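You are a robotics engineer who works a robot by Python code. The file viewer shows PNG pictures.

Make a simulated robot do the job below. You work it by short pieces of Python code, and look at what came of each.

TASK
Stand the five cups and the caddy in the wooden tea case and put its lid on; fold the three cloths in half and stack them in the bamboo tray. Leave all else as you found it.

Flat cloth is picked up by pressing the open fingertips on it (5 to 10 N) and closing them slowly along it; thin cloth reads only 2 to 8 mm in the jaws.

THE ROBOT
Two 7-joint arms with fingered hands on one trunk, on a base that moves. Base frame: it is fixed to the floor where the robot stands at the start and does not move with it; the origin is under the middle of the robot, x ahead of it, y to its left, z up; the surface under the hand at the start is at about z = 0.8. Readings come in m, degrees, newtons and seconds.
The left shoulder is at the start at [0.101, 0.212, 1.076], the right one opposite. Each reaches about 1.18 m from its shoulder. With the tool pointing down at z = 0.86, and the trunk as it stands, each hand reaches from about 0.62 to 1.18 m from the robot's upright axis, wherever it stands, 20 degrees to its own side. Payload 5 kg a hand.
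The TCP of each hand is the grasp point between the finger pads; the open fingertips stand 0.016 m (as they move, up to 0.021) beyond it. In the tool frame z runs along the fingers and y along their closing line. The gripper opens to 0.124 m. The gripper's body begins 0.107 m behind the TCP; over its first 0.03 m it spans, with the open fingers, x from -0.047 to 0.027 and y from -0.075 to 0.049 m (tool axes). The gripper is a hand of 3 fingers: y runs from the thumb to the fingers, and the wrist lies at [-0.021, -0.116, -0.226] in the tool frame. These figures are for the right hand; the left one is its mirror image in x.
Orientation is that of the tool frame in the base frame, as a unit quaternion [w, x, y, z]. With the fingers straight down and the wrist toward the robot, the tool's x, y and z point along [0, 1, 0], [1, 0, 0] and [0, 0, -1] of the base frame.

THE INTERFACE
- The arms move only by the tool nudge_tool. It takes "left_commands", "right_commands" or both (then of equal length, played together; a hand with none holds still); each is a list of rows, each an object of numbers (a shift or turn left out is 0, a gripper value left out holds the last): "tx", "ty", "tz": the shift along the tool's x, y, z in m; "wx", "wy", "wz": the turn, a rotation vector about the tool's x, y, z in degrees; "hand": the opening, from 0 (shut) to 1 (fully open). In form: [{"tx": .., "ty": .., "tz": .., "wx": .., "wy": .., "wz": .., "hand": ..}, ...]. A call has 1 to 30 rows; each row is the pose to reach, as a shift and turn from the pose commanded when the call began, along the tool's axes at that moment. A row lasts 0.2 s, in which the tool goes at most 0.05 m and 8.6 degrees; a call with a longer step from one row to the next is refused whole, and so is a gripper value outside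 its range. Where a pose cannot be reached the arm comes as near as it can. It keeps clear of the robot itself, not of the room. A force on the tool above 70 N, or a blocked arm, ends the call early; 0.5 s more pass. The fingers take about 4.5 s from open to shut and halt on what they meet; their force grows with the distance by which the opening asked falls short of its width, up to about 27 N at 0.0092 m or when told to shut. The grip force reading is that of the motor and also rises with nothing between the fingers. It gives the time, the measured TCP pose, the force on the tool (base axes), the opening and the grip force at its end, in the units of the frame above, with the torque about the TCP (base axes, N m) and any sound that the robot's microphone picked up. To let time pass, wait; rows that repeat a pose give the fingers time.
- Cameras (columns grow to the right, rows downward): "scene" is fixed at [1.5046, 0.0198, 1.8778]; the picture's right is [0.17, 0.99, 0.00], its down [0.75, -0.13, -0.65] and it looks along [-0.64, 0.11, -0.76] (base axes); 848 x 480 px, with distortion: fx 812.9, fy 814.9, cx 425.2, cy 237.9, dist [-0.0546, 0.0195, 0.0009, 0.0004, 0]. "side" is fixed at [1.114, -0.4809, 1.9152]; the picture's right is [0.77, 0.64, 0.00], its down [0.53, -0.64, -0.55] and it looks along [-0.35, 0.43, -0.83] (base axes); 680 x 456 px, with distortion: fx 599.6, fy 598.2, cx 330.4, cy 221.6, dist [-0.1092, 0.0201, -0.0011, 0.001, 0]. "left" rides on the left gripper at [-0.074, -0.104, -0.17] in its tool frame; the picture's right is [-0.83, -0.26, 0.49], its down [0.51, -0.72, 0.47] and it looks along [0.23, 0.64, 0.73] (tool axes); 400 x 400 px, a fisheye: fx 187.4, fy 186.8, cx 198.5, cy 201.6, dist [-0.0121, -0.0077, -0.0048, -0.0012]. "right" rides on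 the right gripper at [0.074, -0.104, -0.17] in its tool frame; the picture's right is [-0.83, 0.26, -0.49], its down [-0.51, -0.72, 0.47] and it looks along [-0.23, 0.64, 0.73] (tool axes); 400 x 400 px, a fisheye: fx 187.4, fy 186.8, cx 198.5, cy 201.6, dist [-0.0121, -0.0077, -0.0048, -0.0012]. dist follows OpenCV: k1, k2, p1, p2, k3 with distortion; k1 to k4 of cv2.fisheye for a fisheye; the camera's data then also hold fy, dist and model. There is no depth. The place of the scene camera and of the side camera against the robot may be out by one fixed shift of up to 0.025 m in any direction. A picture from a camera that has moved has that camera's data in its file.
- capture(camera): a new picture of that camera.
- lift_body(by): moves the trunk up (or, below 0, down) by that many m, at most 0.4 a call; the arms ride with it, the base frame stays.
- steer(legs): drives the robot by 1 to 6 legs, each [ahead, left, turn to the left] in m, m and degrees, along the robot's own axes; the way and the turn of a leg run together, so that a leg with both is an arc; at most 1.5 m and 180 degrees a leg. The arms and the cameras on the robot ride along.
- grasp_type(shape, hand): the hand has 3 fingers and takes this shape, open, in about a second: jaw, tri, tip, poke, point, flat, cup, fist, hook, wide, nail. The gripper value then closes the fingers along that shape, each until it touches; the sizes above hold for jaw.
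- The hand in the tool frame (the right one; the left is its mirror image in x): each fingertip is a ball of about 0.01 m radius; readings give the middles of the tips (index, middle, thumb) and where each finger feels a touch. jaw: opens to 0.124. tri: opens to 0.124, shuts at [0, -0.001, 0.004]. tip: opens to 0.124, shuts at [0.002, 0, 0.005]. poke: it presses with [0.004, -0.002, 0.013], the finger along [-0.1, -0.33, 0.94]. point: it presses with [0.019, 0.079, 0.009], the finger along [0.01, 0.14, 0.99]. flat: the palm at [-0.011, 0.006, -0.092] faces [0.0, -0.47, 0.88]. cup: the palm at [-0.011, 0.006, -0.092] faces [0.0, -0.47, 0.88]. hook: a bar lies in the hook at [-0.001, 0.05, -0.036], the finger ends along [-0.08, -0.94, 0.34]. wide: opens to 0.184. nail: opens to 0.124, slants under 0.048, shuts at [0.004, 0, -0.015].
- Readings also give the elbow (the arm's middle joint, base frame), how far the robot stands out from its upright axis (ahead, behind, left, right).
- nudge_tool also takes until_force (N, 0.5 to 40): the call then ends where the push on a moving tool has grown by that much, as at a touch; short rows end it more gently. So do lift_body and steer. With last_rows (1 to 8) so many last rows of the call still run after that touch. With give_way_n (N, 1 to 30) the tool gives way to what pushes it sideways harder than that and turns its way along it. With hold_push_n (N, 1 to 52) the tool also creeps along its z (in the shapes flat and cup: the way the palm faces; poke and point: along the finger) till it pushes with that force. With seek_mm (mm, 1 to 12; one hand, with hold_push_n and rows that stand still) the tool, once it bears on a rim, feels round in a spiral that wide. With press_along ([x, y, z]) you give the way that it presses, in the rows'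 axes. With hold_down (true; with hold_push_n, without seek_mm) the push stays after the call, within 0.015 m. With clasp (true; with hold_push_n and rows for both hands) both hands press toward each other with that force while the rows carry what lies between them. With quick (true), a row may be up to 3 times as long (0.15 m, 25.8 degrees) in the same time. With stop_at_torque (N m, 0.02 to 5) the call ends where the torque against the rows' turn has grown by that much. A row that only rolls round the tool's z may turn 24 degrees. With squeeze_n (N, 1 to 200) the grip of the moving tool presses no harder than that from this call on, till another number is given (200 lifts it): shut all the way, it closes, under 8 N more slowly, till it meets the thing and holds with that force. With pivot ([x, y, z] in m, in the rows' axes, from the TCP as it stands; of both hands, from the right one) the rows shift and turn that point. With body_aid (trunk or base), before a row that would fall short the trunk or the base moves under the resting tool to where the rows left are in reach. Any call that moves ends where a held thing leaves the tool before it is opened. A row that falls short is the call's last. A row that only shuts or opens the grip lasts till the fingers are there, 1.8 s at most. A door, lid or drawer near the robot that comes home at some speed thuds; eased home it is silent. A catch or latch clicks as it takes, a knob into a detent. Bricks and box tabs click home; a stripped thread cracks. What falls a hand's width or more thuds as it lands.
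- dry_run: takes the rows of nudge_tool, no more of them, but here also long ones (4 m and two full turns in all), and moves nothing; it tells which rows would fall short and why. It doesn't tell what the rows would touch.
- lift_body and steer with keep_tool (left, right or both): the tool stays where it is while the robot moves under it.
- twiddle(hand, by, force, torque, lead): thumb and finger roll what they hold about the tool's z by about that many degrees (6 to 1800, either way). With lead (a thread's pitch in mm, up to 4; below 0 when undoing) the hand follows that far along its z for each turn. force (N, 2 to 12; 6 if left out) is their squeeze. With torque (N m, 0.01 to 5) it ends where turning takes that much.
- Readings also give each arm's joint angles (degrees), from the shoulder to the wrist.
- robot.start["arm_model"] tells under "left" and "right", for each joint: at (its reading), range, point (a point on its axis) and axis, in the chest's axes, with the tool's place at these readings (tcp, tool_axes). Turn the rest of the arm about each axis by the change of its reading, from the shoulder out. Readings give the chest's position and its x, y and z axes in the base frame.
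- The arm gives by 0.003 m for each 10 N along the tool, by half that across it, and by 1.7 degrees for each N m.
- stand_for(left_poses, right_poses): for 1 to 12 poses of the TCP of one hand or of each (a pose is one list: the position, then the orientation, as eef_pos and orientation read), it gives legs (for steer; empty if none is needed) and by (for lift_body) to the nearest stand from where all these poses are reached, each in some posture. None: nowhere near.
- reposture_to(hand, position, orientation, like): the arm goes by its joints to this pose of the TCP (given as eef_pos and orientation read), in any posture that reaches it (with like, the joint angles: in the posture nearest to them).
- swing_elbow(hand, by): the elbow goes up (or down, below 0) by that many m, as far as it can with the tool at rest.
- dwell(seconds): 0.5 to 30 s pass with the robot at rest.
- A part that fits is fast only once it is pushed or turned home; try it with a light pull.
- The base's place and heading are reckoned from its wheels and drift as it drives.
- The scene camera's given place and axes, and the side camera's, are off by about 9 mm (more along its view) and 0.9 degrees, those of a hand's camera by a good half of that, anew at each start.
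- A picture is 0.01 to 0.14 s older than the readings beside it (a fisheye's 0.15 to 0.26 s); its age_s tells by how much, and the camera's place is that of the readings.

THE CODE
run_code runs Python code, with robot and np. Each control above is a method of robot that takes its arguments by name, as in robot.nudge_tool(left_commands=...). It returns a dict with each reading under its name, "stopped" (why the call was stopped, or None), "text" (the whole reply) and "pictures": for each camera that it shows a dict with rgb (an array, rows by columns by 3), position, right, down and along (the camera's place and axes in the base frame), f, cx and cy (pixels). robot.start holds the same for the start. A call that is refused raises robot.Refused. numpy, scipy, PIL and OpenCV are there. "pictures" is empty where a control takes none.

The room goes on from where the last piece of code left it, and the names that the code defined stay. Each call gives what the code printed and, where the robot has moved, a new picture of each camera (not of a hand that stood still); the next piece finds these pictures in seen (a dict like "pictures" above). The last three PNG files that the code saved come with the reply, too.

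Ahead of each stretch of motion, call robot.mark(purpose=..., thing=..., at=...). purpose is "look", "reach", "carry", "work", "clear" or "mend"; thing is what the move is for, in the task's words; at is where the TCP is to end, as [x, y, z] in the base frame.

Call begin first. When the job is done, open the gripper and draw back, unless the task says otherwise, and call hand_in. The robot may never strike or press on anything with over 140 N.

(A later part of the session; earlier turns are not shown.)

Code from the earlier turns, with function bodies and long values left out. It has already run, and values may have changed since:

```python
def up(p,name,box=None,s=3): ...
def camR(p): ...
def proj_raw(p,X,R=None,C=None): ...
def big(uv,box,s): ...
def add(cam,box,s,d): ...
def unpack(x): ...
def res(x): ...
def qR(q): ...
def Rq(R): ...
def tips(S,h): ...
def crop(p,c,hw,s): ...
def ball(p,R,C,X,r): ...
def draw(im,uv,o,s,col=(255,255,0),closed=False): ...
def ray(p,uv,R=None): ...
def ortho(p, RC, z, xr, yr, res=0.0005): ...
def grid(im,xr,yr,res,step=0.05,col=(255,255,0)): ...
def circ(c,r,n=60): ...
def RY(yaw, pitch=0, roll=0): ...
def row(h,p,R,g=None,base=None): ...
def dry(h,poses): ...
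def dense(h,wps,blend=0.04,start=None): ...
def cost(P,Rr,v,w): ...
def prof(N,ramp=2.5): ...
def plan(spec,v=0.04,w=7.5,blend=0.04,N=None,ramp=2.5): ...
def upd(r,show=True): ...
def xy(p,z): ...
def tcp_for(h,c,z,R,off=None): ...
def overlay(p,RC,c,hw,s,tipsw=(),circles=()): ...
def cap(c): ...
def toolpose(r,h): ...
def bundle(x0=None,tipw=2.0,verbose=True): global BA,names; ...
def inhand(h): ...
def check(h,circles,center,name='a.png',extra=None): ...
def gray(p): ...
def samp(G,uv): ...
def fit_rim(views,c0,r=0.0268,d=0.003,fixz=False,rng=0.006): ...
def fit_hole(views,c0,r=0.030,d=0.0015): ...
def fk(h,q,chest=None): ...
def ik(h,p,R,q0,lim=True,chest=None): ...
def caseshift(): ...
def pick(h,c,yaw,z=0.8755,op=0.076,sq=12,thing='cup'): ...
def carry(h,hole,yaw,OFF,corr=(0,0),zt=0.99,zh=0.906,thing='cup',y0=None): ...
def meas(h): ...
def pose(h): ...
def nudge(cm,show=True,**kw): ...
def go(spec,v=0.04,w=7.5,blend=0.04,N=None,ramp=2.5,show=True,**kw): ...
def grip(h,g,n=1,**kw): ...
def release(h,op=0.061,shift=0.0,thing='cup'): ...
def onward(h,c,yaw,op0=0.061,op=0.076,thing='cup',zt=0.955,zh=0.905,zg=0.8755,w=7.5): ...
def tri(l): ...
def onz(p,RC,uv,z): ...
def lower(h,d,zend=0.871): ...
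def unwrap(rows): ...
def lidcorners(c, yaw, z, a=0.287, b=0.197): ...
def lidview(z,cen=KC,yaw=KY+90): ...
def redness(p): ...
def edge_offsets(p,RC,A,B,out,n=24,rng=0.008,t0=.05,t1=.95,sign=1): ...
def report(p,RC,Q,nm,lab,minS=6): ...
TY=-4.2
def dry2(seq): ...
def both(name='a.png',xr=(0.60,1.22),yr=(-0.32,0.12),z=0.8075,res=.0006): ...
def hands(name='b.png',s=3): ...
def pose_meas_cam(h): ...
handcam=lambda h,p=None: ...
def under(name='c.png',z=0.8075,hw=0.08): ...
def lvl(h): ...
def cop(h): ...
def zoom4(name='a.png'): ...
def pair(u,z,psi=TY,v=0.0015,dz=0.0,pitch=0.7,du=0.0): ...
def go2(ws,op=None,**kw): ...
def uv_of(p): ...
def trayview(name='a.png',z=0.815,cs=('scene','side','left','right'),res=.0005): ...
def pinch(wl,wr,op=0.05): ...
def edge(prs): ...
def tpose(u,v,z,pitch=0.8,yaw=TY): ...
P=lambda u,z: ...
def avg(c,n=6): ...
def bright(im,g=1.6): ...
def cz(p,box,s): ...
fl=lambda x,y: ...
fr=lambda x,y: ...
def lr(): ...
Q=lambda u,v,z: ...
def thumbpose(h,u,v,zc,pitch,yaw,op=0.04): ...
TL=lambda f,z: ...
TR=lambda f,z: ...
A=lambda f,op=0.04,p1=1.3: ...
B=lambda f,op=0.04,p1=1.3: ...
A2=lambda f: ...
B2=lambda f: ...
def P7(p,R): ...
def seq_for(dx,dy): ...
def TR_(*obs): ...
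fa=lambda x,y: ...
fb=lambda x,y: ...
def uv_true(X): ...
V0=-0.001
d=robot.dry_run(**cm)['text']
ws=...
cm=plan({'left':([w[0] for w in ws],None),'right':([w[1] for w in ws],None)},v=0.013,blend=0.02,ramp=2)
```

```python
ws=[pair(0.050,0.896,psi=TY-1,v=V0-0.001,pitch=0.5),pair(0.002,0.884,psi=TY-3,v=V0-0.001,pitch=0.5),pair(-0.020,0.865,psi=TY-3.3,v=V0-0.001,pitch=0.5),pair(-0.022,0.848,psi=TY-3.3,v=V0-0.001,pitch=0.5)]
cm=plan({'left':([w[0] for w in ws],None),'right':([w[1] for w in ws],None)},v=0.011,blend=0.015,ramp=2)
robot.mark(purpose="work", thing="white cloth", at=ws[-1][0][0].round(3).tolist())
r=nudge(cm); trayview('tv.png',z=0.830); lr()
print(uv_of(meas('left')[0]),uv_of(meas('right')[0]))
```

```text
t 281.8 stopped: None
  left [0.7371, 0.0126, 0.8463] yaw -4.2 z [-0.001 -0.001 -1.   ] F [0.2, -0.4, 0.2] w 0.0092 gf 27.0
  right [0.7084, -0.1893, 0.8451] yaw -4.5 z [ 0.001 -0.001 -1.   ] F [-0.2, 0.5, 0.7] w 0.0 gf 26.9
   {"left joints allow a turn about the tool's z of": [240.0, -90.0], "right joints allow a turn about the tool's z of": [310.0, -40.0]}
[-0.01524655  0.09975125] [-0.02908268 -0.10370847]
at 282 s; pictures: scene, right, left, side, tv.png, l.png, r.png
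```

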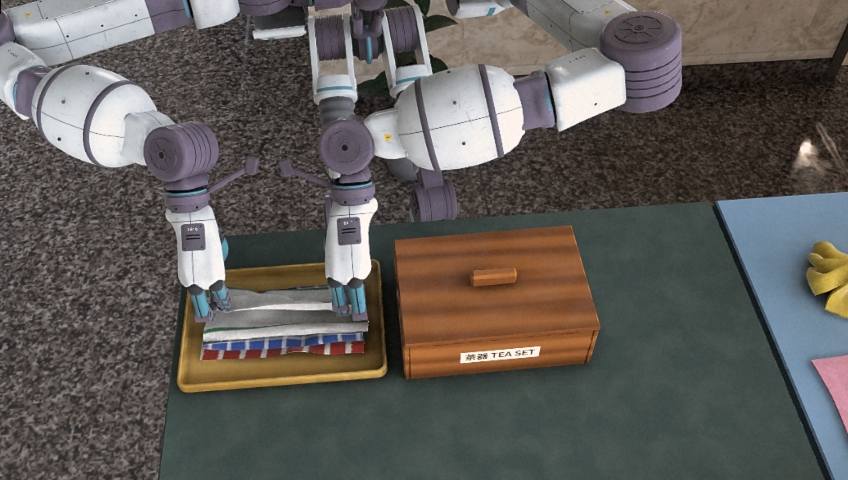

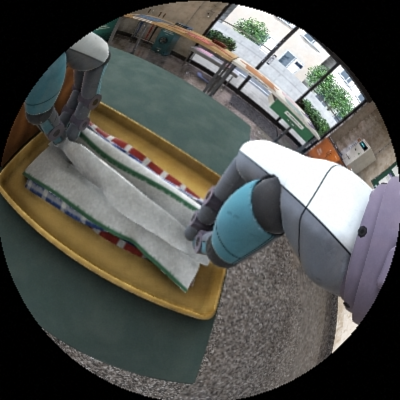

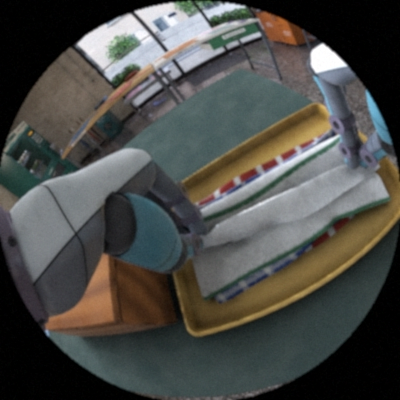

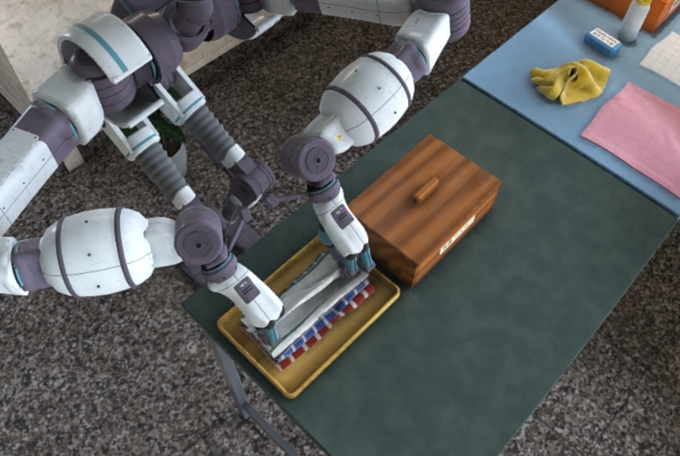

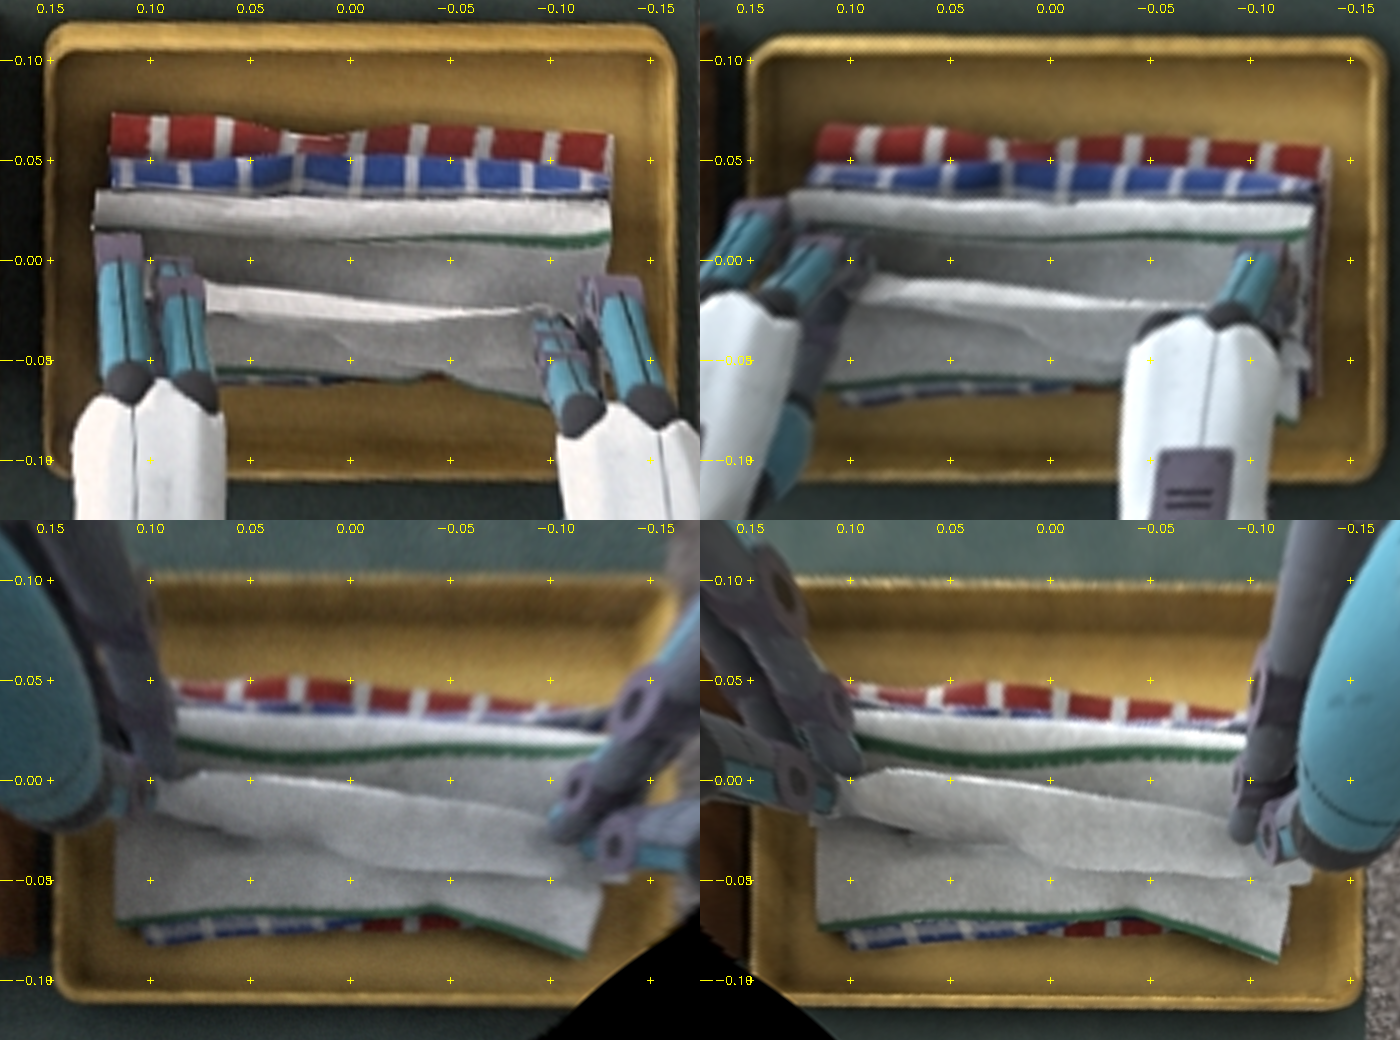

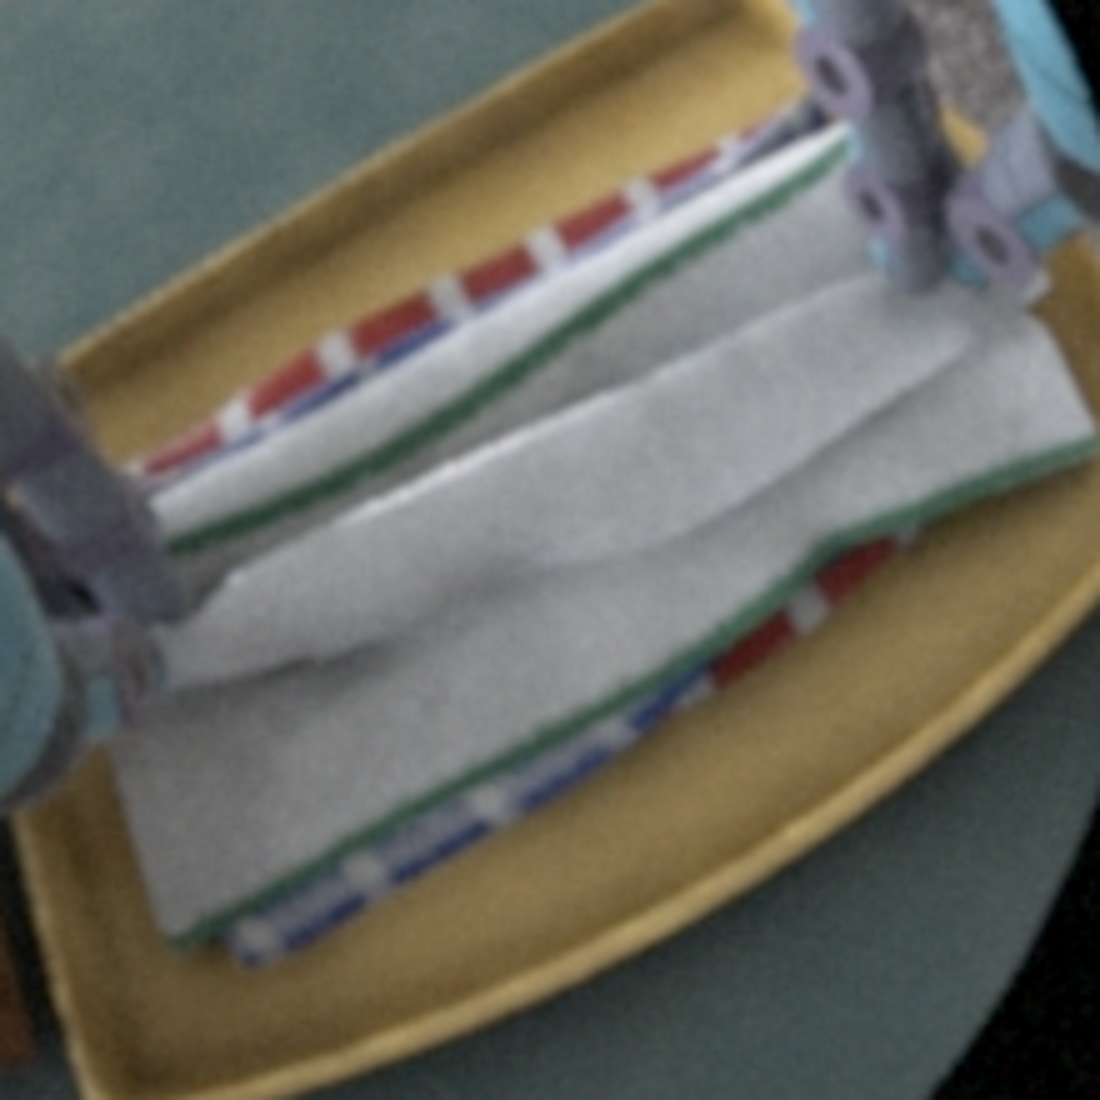

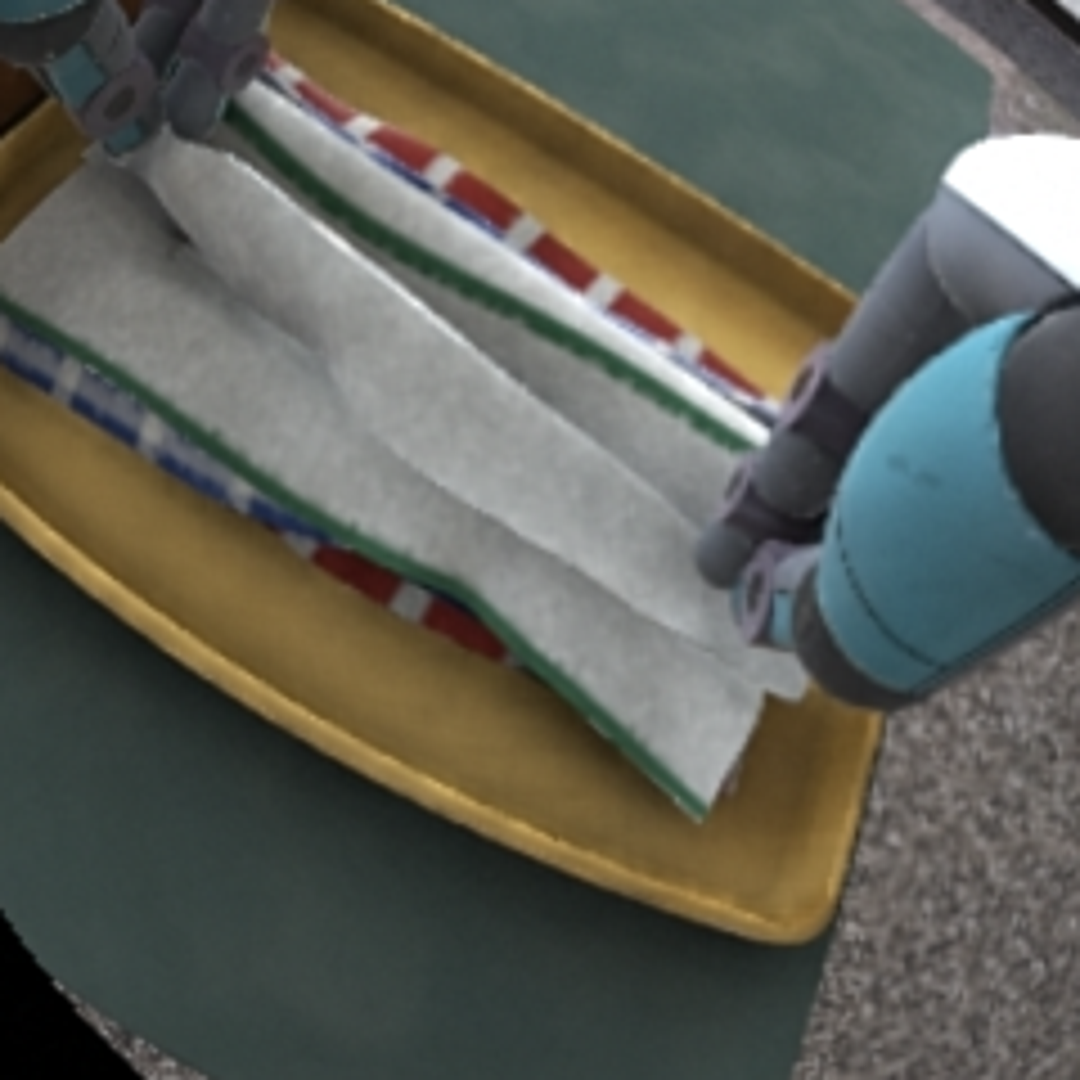

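```python
V1=V0+0.001
ws=[pair(-0.010,0.885,psi=TY-2,v=V1,pitch=0.5),pair(0.035,0.915,psi=TY-1,v=V1,pitch=0.5),pair(0.092,0.901,psi=TY-1,v=V1,pitch=0.5),pair(0.090,0.880,psi=TY-2,v=V1,pitch=0.5),
    pair(0.050,0.874,psi=TY-3,v=V1,pitch=0.5),pair(0.022,0.868,psi=TY-3.3,v=V1,pitch=0.5)]
cm=plan({'left':([w[0] for w in ws],None),'right':([w[1] for w in ws],None)},v=0.012,blend=0.015,ramp=2)
print(len(cm['left_commands']))
robot.mark(purpose="mend", thing="white cloth", at=ws[-1][0][0].round(3).tolist())
r=nudge(cm); trayview('tv.png',z=0.830); lr()
print(uv_of(meas('left')[0]),uv_of(meas('right')[0]))
```

```text
22
t 286.5 stopped: None
  left [0.781, 0.0116, 0.8664] yaw -4.2 z [-0.001 -0.001 -1.   ] F [0.0, -0.4, 0.0] w 0.0092 gf 26.6
  right [0.7527, -0.1901, 0.8657] yaw -4.5 z [ 0.006 -0.003 -1.   ] F [-0.1, 0.3, 0.4] w 0.0 gf 27.3
   {"left joints allow a turn about the tool's z of": [230.0, -100.0], "right joints allow a turn about the tool's z of": [310.0, -30.0]}
[0.0286088 0.1019691] [ 0.01515694 -0.10126187]
at 287 s; pictures: scene, right, left, side, tv.png, l.png, r.png
```

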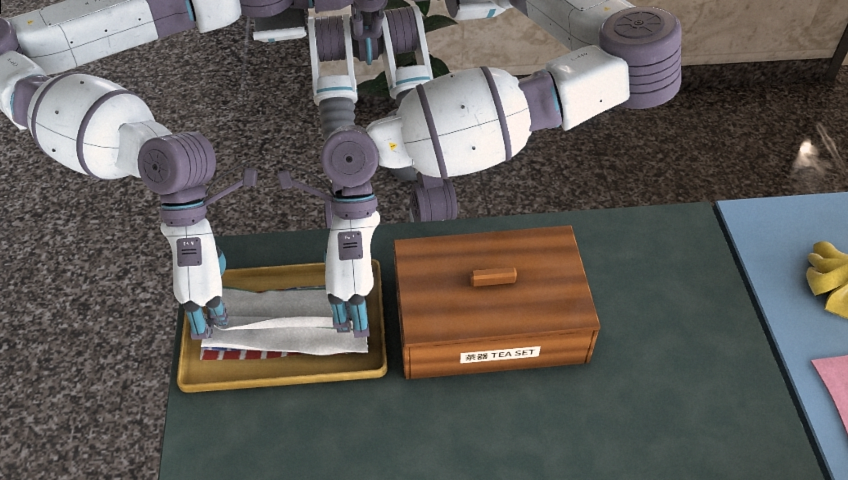

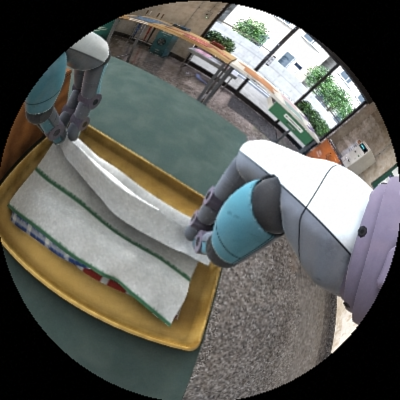

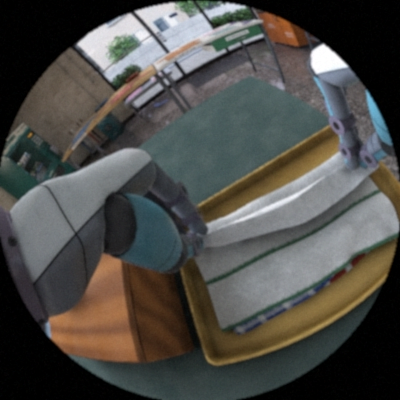

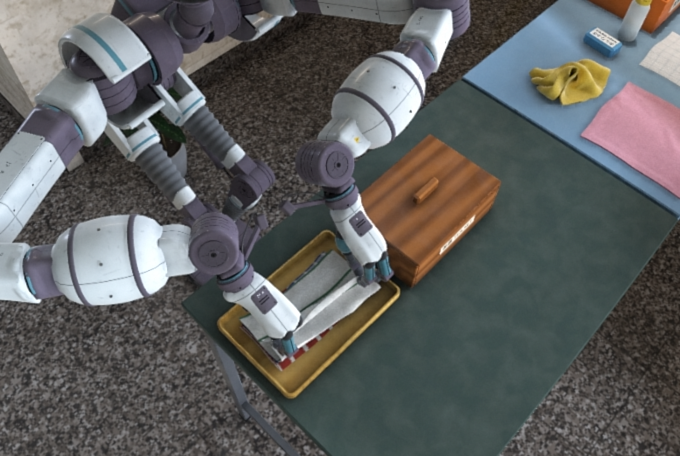

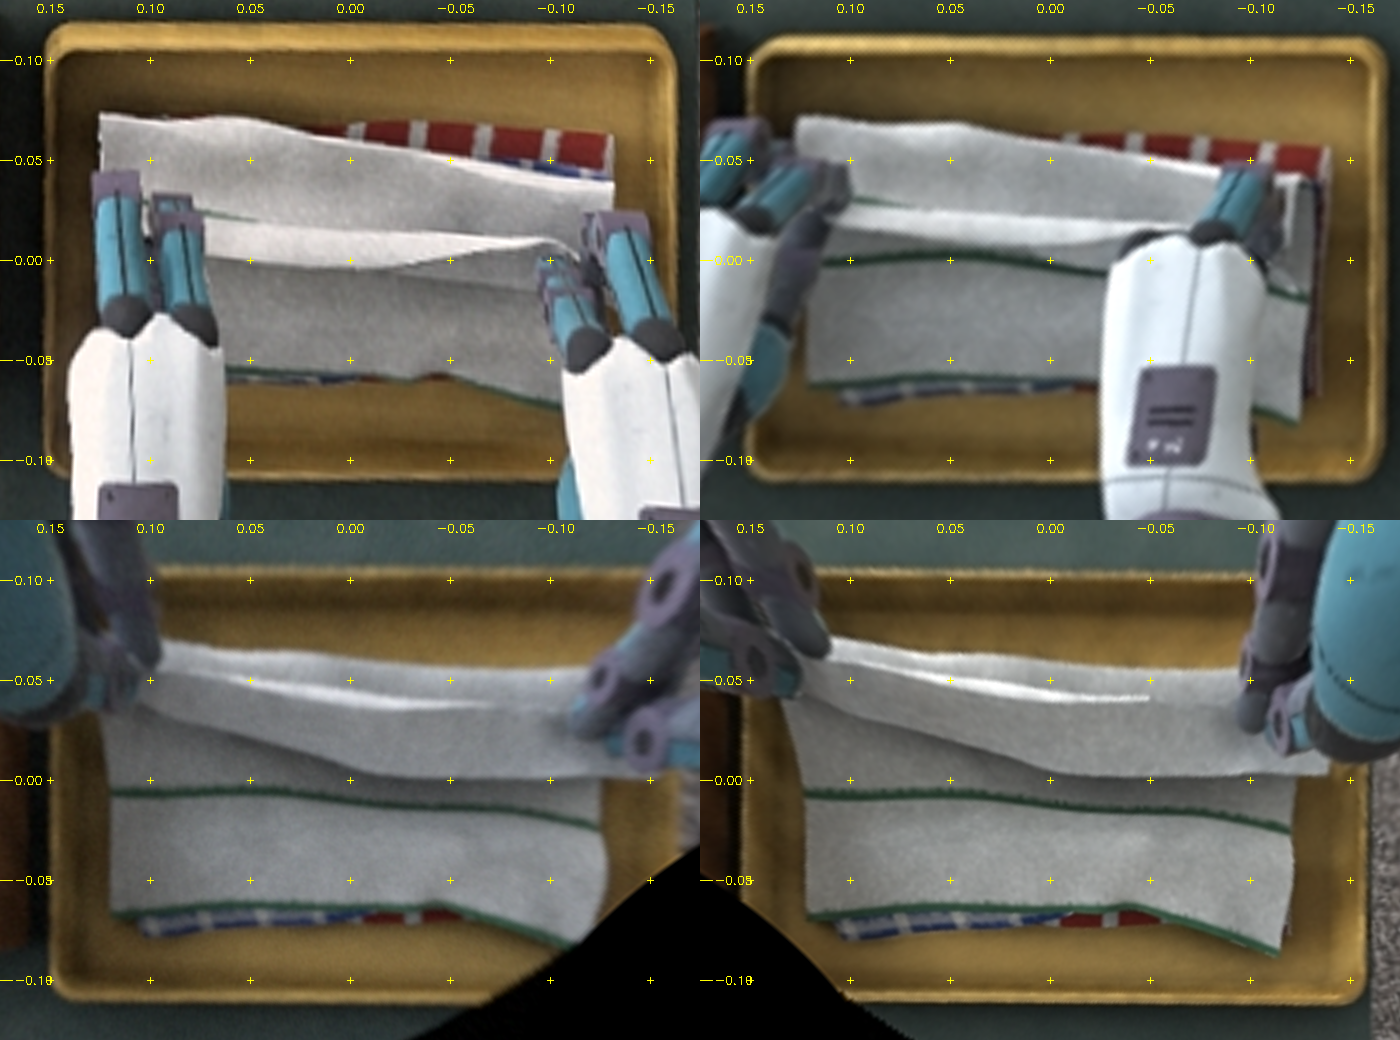

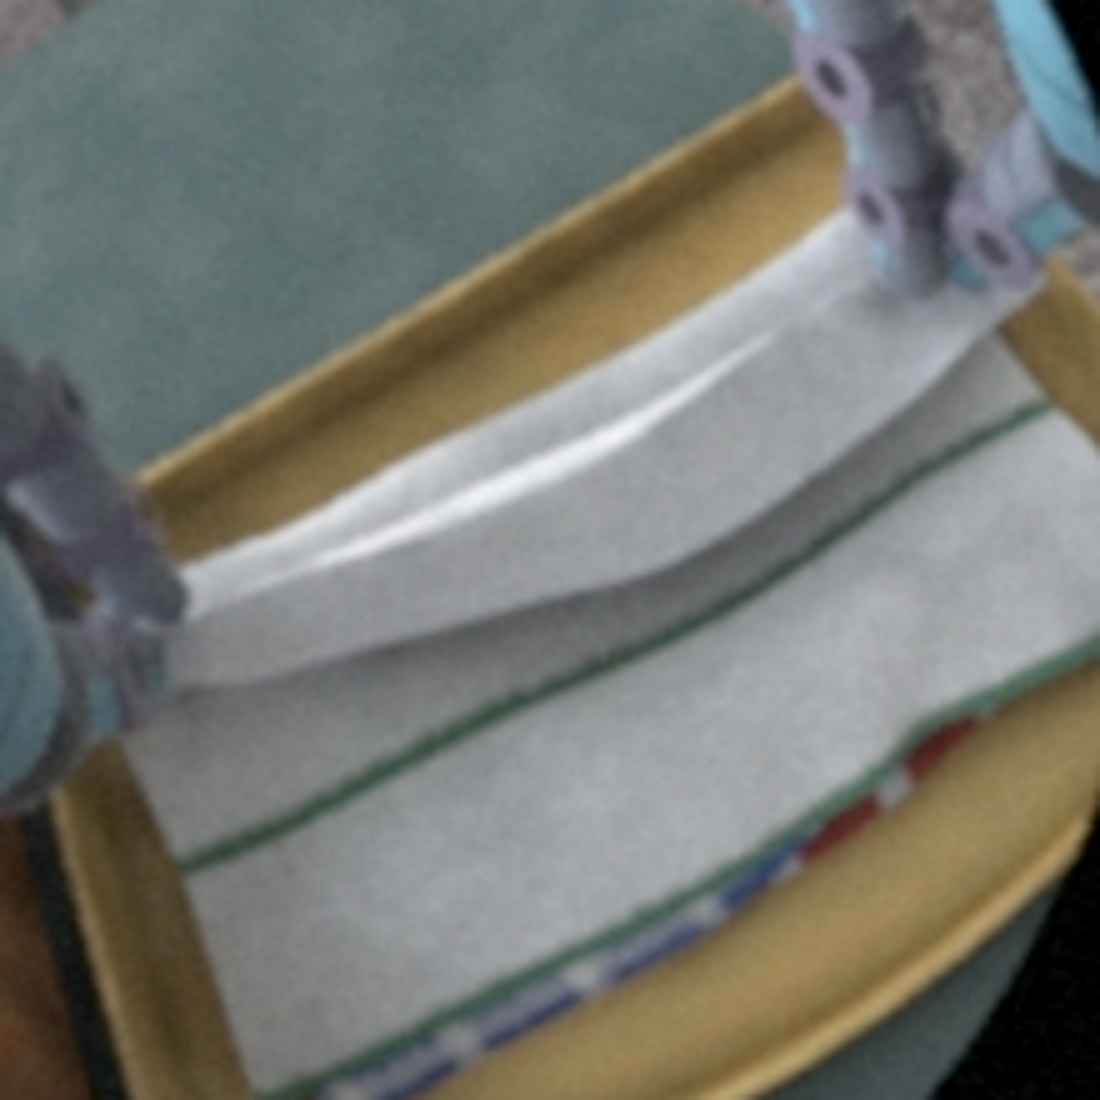

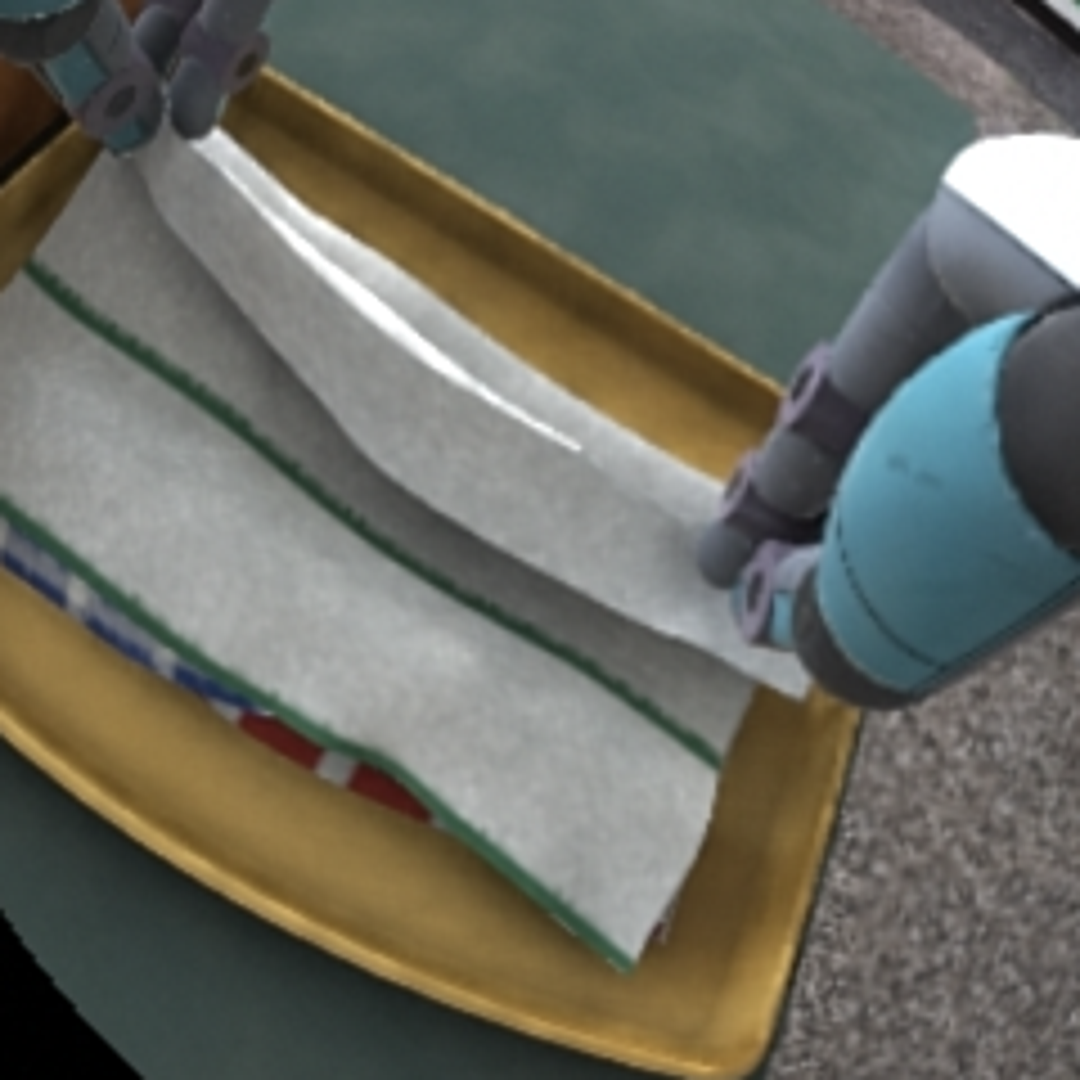

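```python
ws=[pair(-0.006,0.8615,psi=TY-3.8,v=V1,pitch=0.5)]
cm=plan({'left':([w[0] for w in ws],None),'right':([w[1] for w in ws],None)},v=0.008,blend=0.015,ramp=2)
robot.mark(purpose="work", thing="white cloth", at=ws[-1][0][0].round(3).tolist())
r=nudge(cm); trayview('tv.png',z=0.830); lr()
print(uv_of(meas('left')[0]),uv_of(meas('right')[0]))
```

```text
t 288.4 stopped: None
  left [0.7539, 0.0138, 0.8601] yaw -4.2 z [-0.001 -0.001 -1.   ] F [0.3, -0.3, -0.2] w 0.0092 gf 27.0
  right [0.7241, -0.188, 0.8593] yaw -4.5 z [ 0.004 -0.002 -1.   ] F [-0.1, 0.7, 0.5] w 0.0 gf 26.9
   {"left joints allow a turn about the tool's z of": [240.0, -120.0], "right joints allow a turn about the tool's z of": [310.0, -30.0]}
[0.00142045 0.10217843] [-0.01352005 -0.10126213]
at 288 s; pictures: scene, right, left, side, tv.png, l.png, r.png
```

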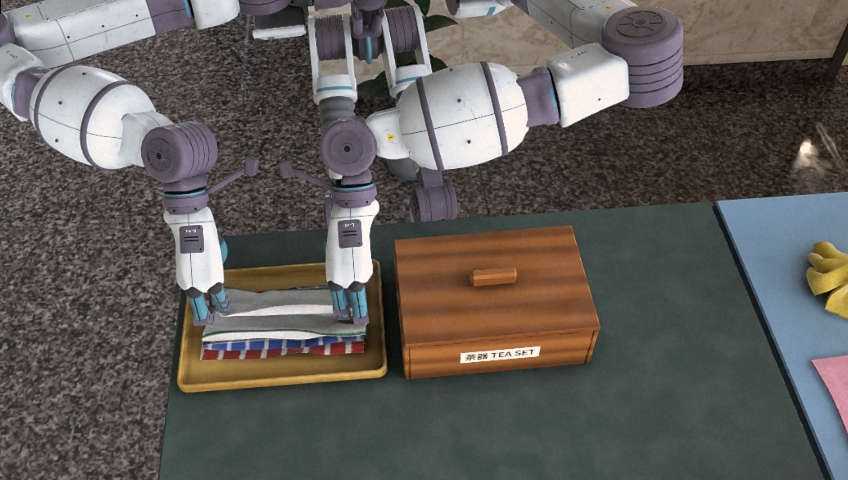

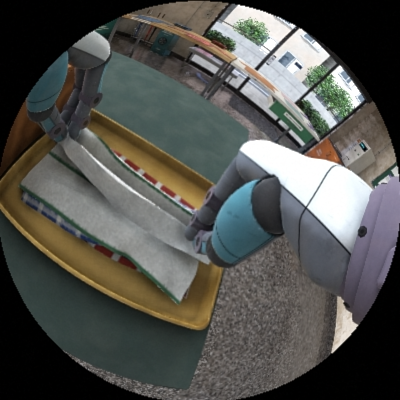

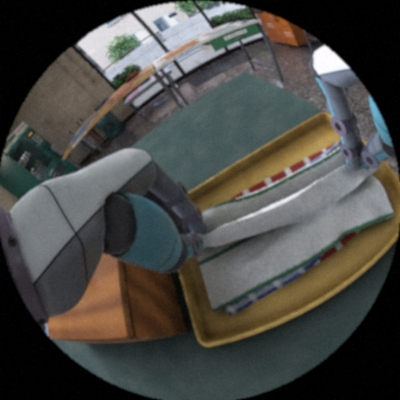

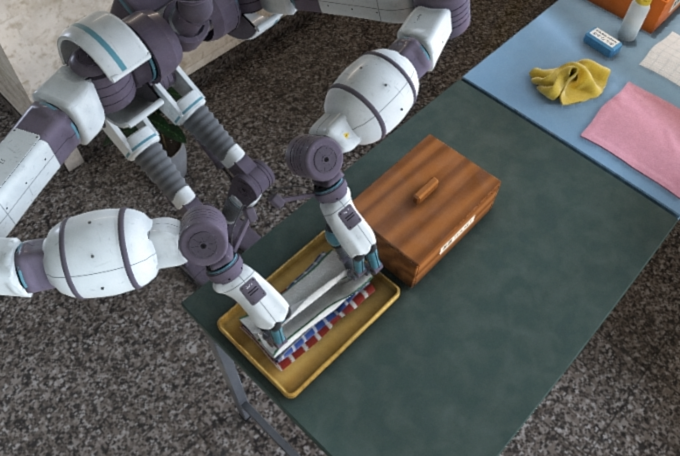

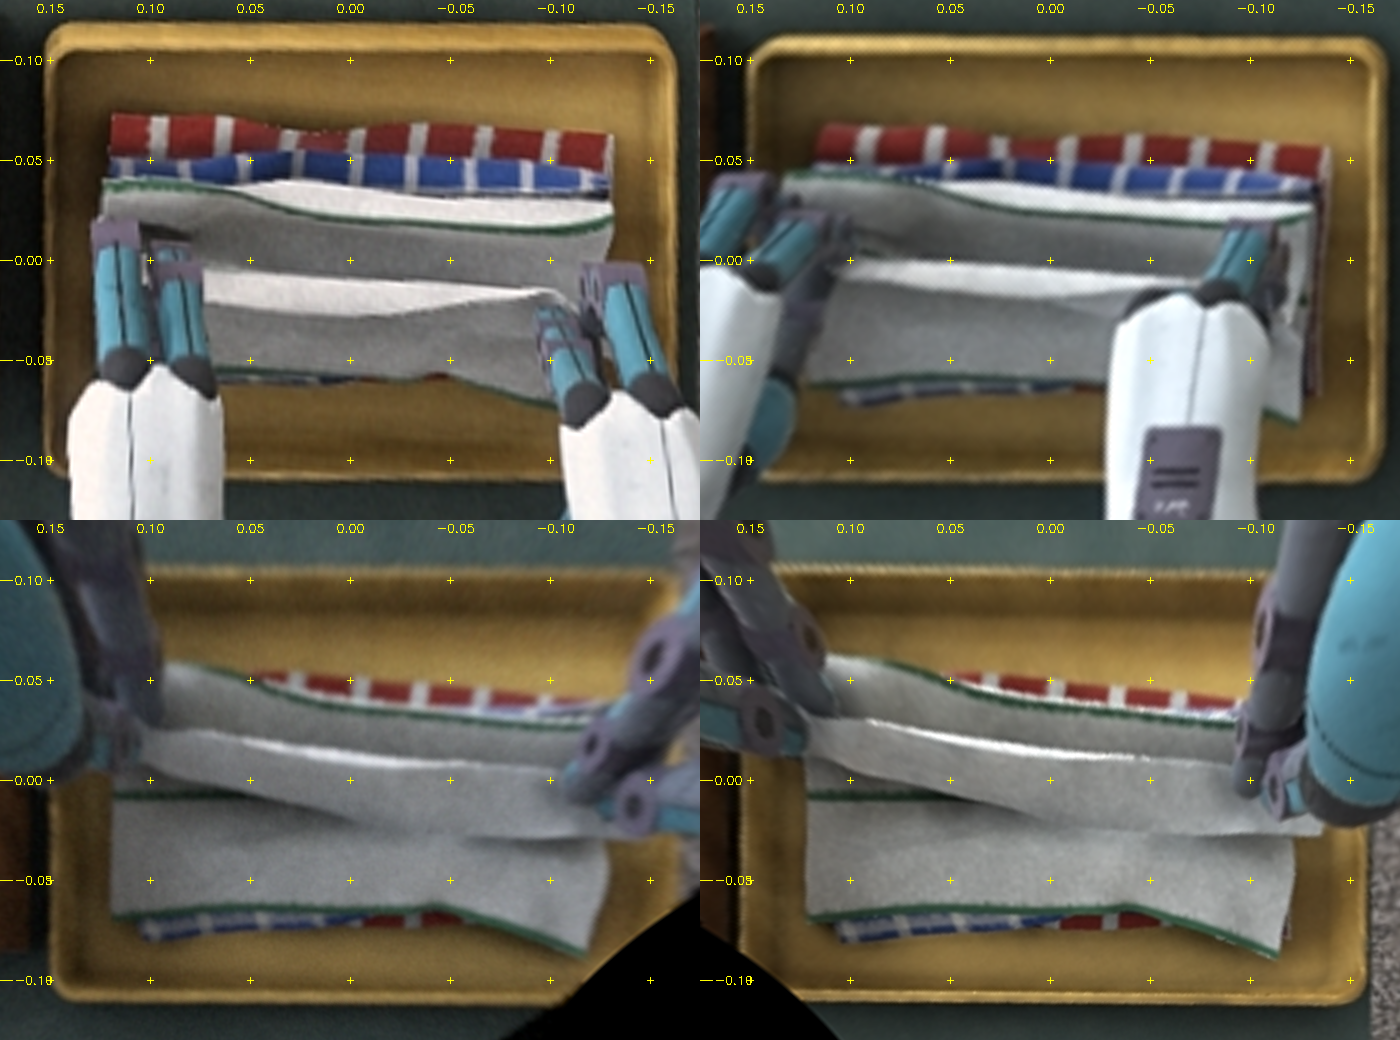

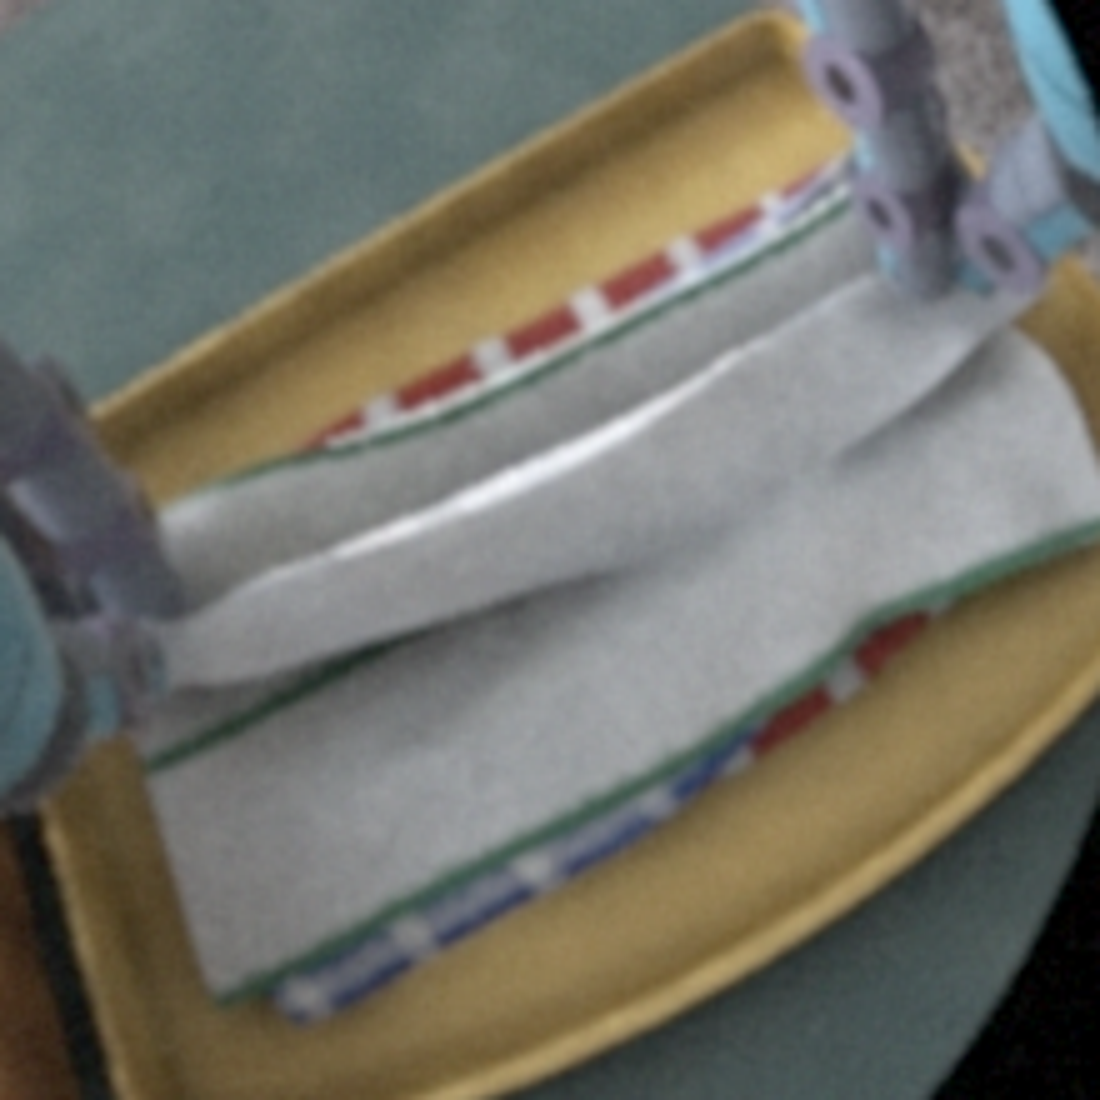

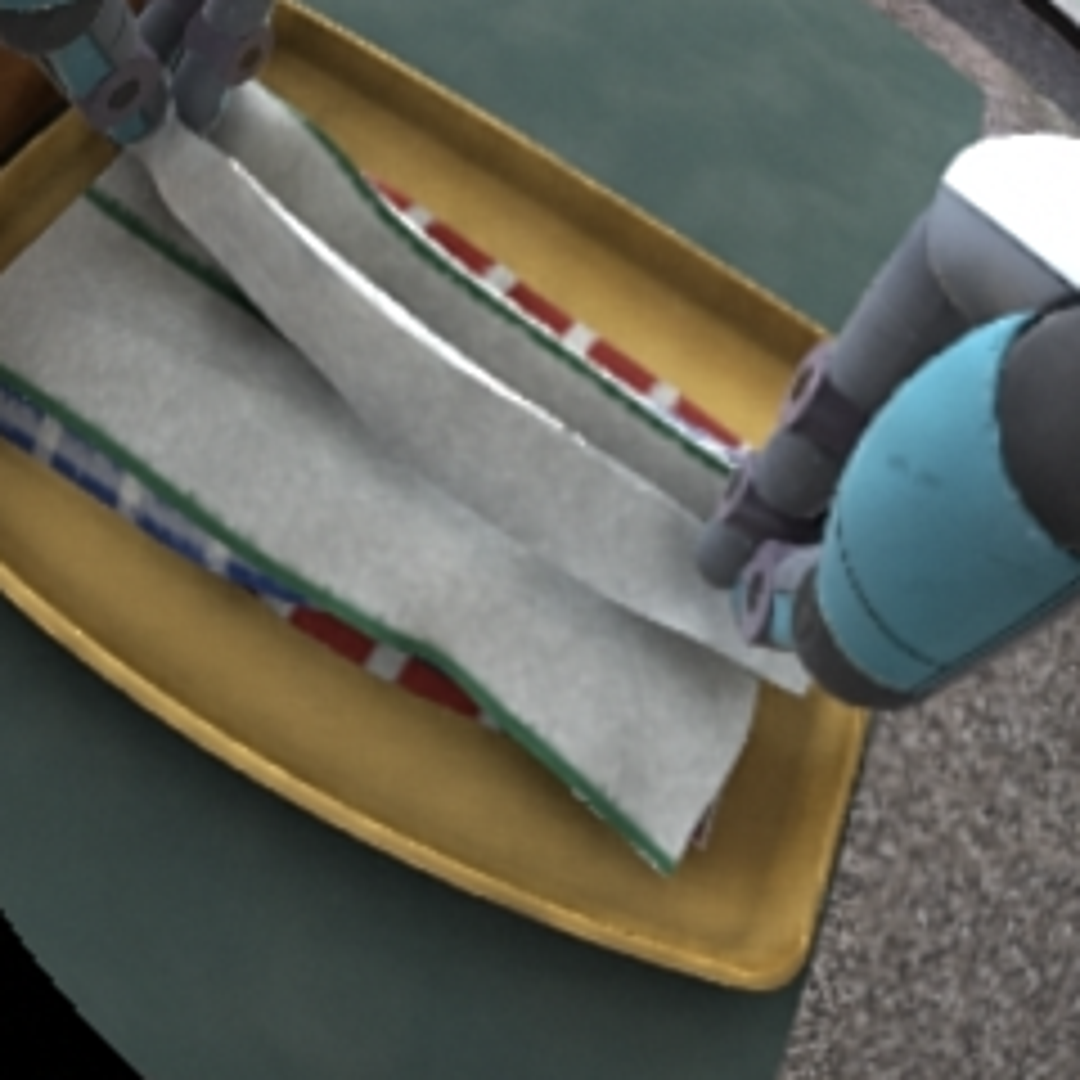

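```python
ws=[pair(0.003,0.842,psi=TY-3.0,v=V1,pitch=0.5)]
cm=plan({'left':([w[0] for w in ws],None),'right':([w[1] for w in ws],None)},v=0.007,blend=0.015,ramp=1.5)
robot.mark(purpose="work", thing="white cloth", at=ws[-1][0][0].round(3).tolist())
r=nudge(cm); trayview('tv.png',z=0.830); lr()
print(uv_of(meas('left')[0]),uv_of(meas('right')[0]))
```

```text
t 289.7 stopped: None
  left [0.7614, 0.013, 0.8411] yaw -4.2 z [-0.001 -0.001 -1.   ] F [0.2, -0.4, 0.8] w 0.0092 gf 26.9
  right [0.7345, -0.1895, 0.8395] yaw -4.5 z [ 0.001 -0.001 -1.   ] F [-0.2, 0.5, 0.8] w 0.0 gf 27.2
   {"left joints allow a turn about the tool's z of": [240.0, -120.0], "right joints allow a turn about the tool's z of": [310.0, -30.0]}
[0.0089589  0.10192987] [-0.00303813 -0.10199642]
at 290 s; pictures: scene, right, left, side, tv.png, l.png, r.png
```

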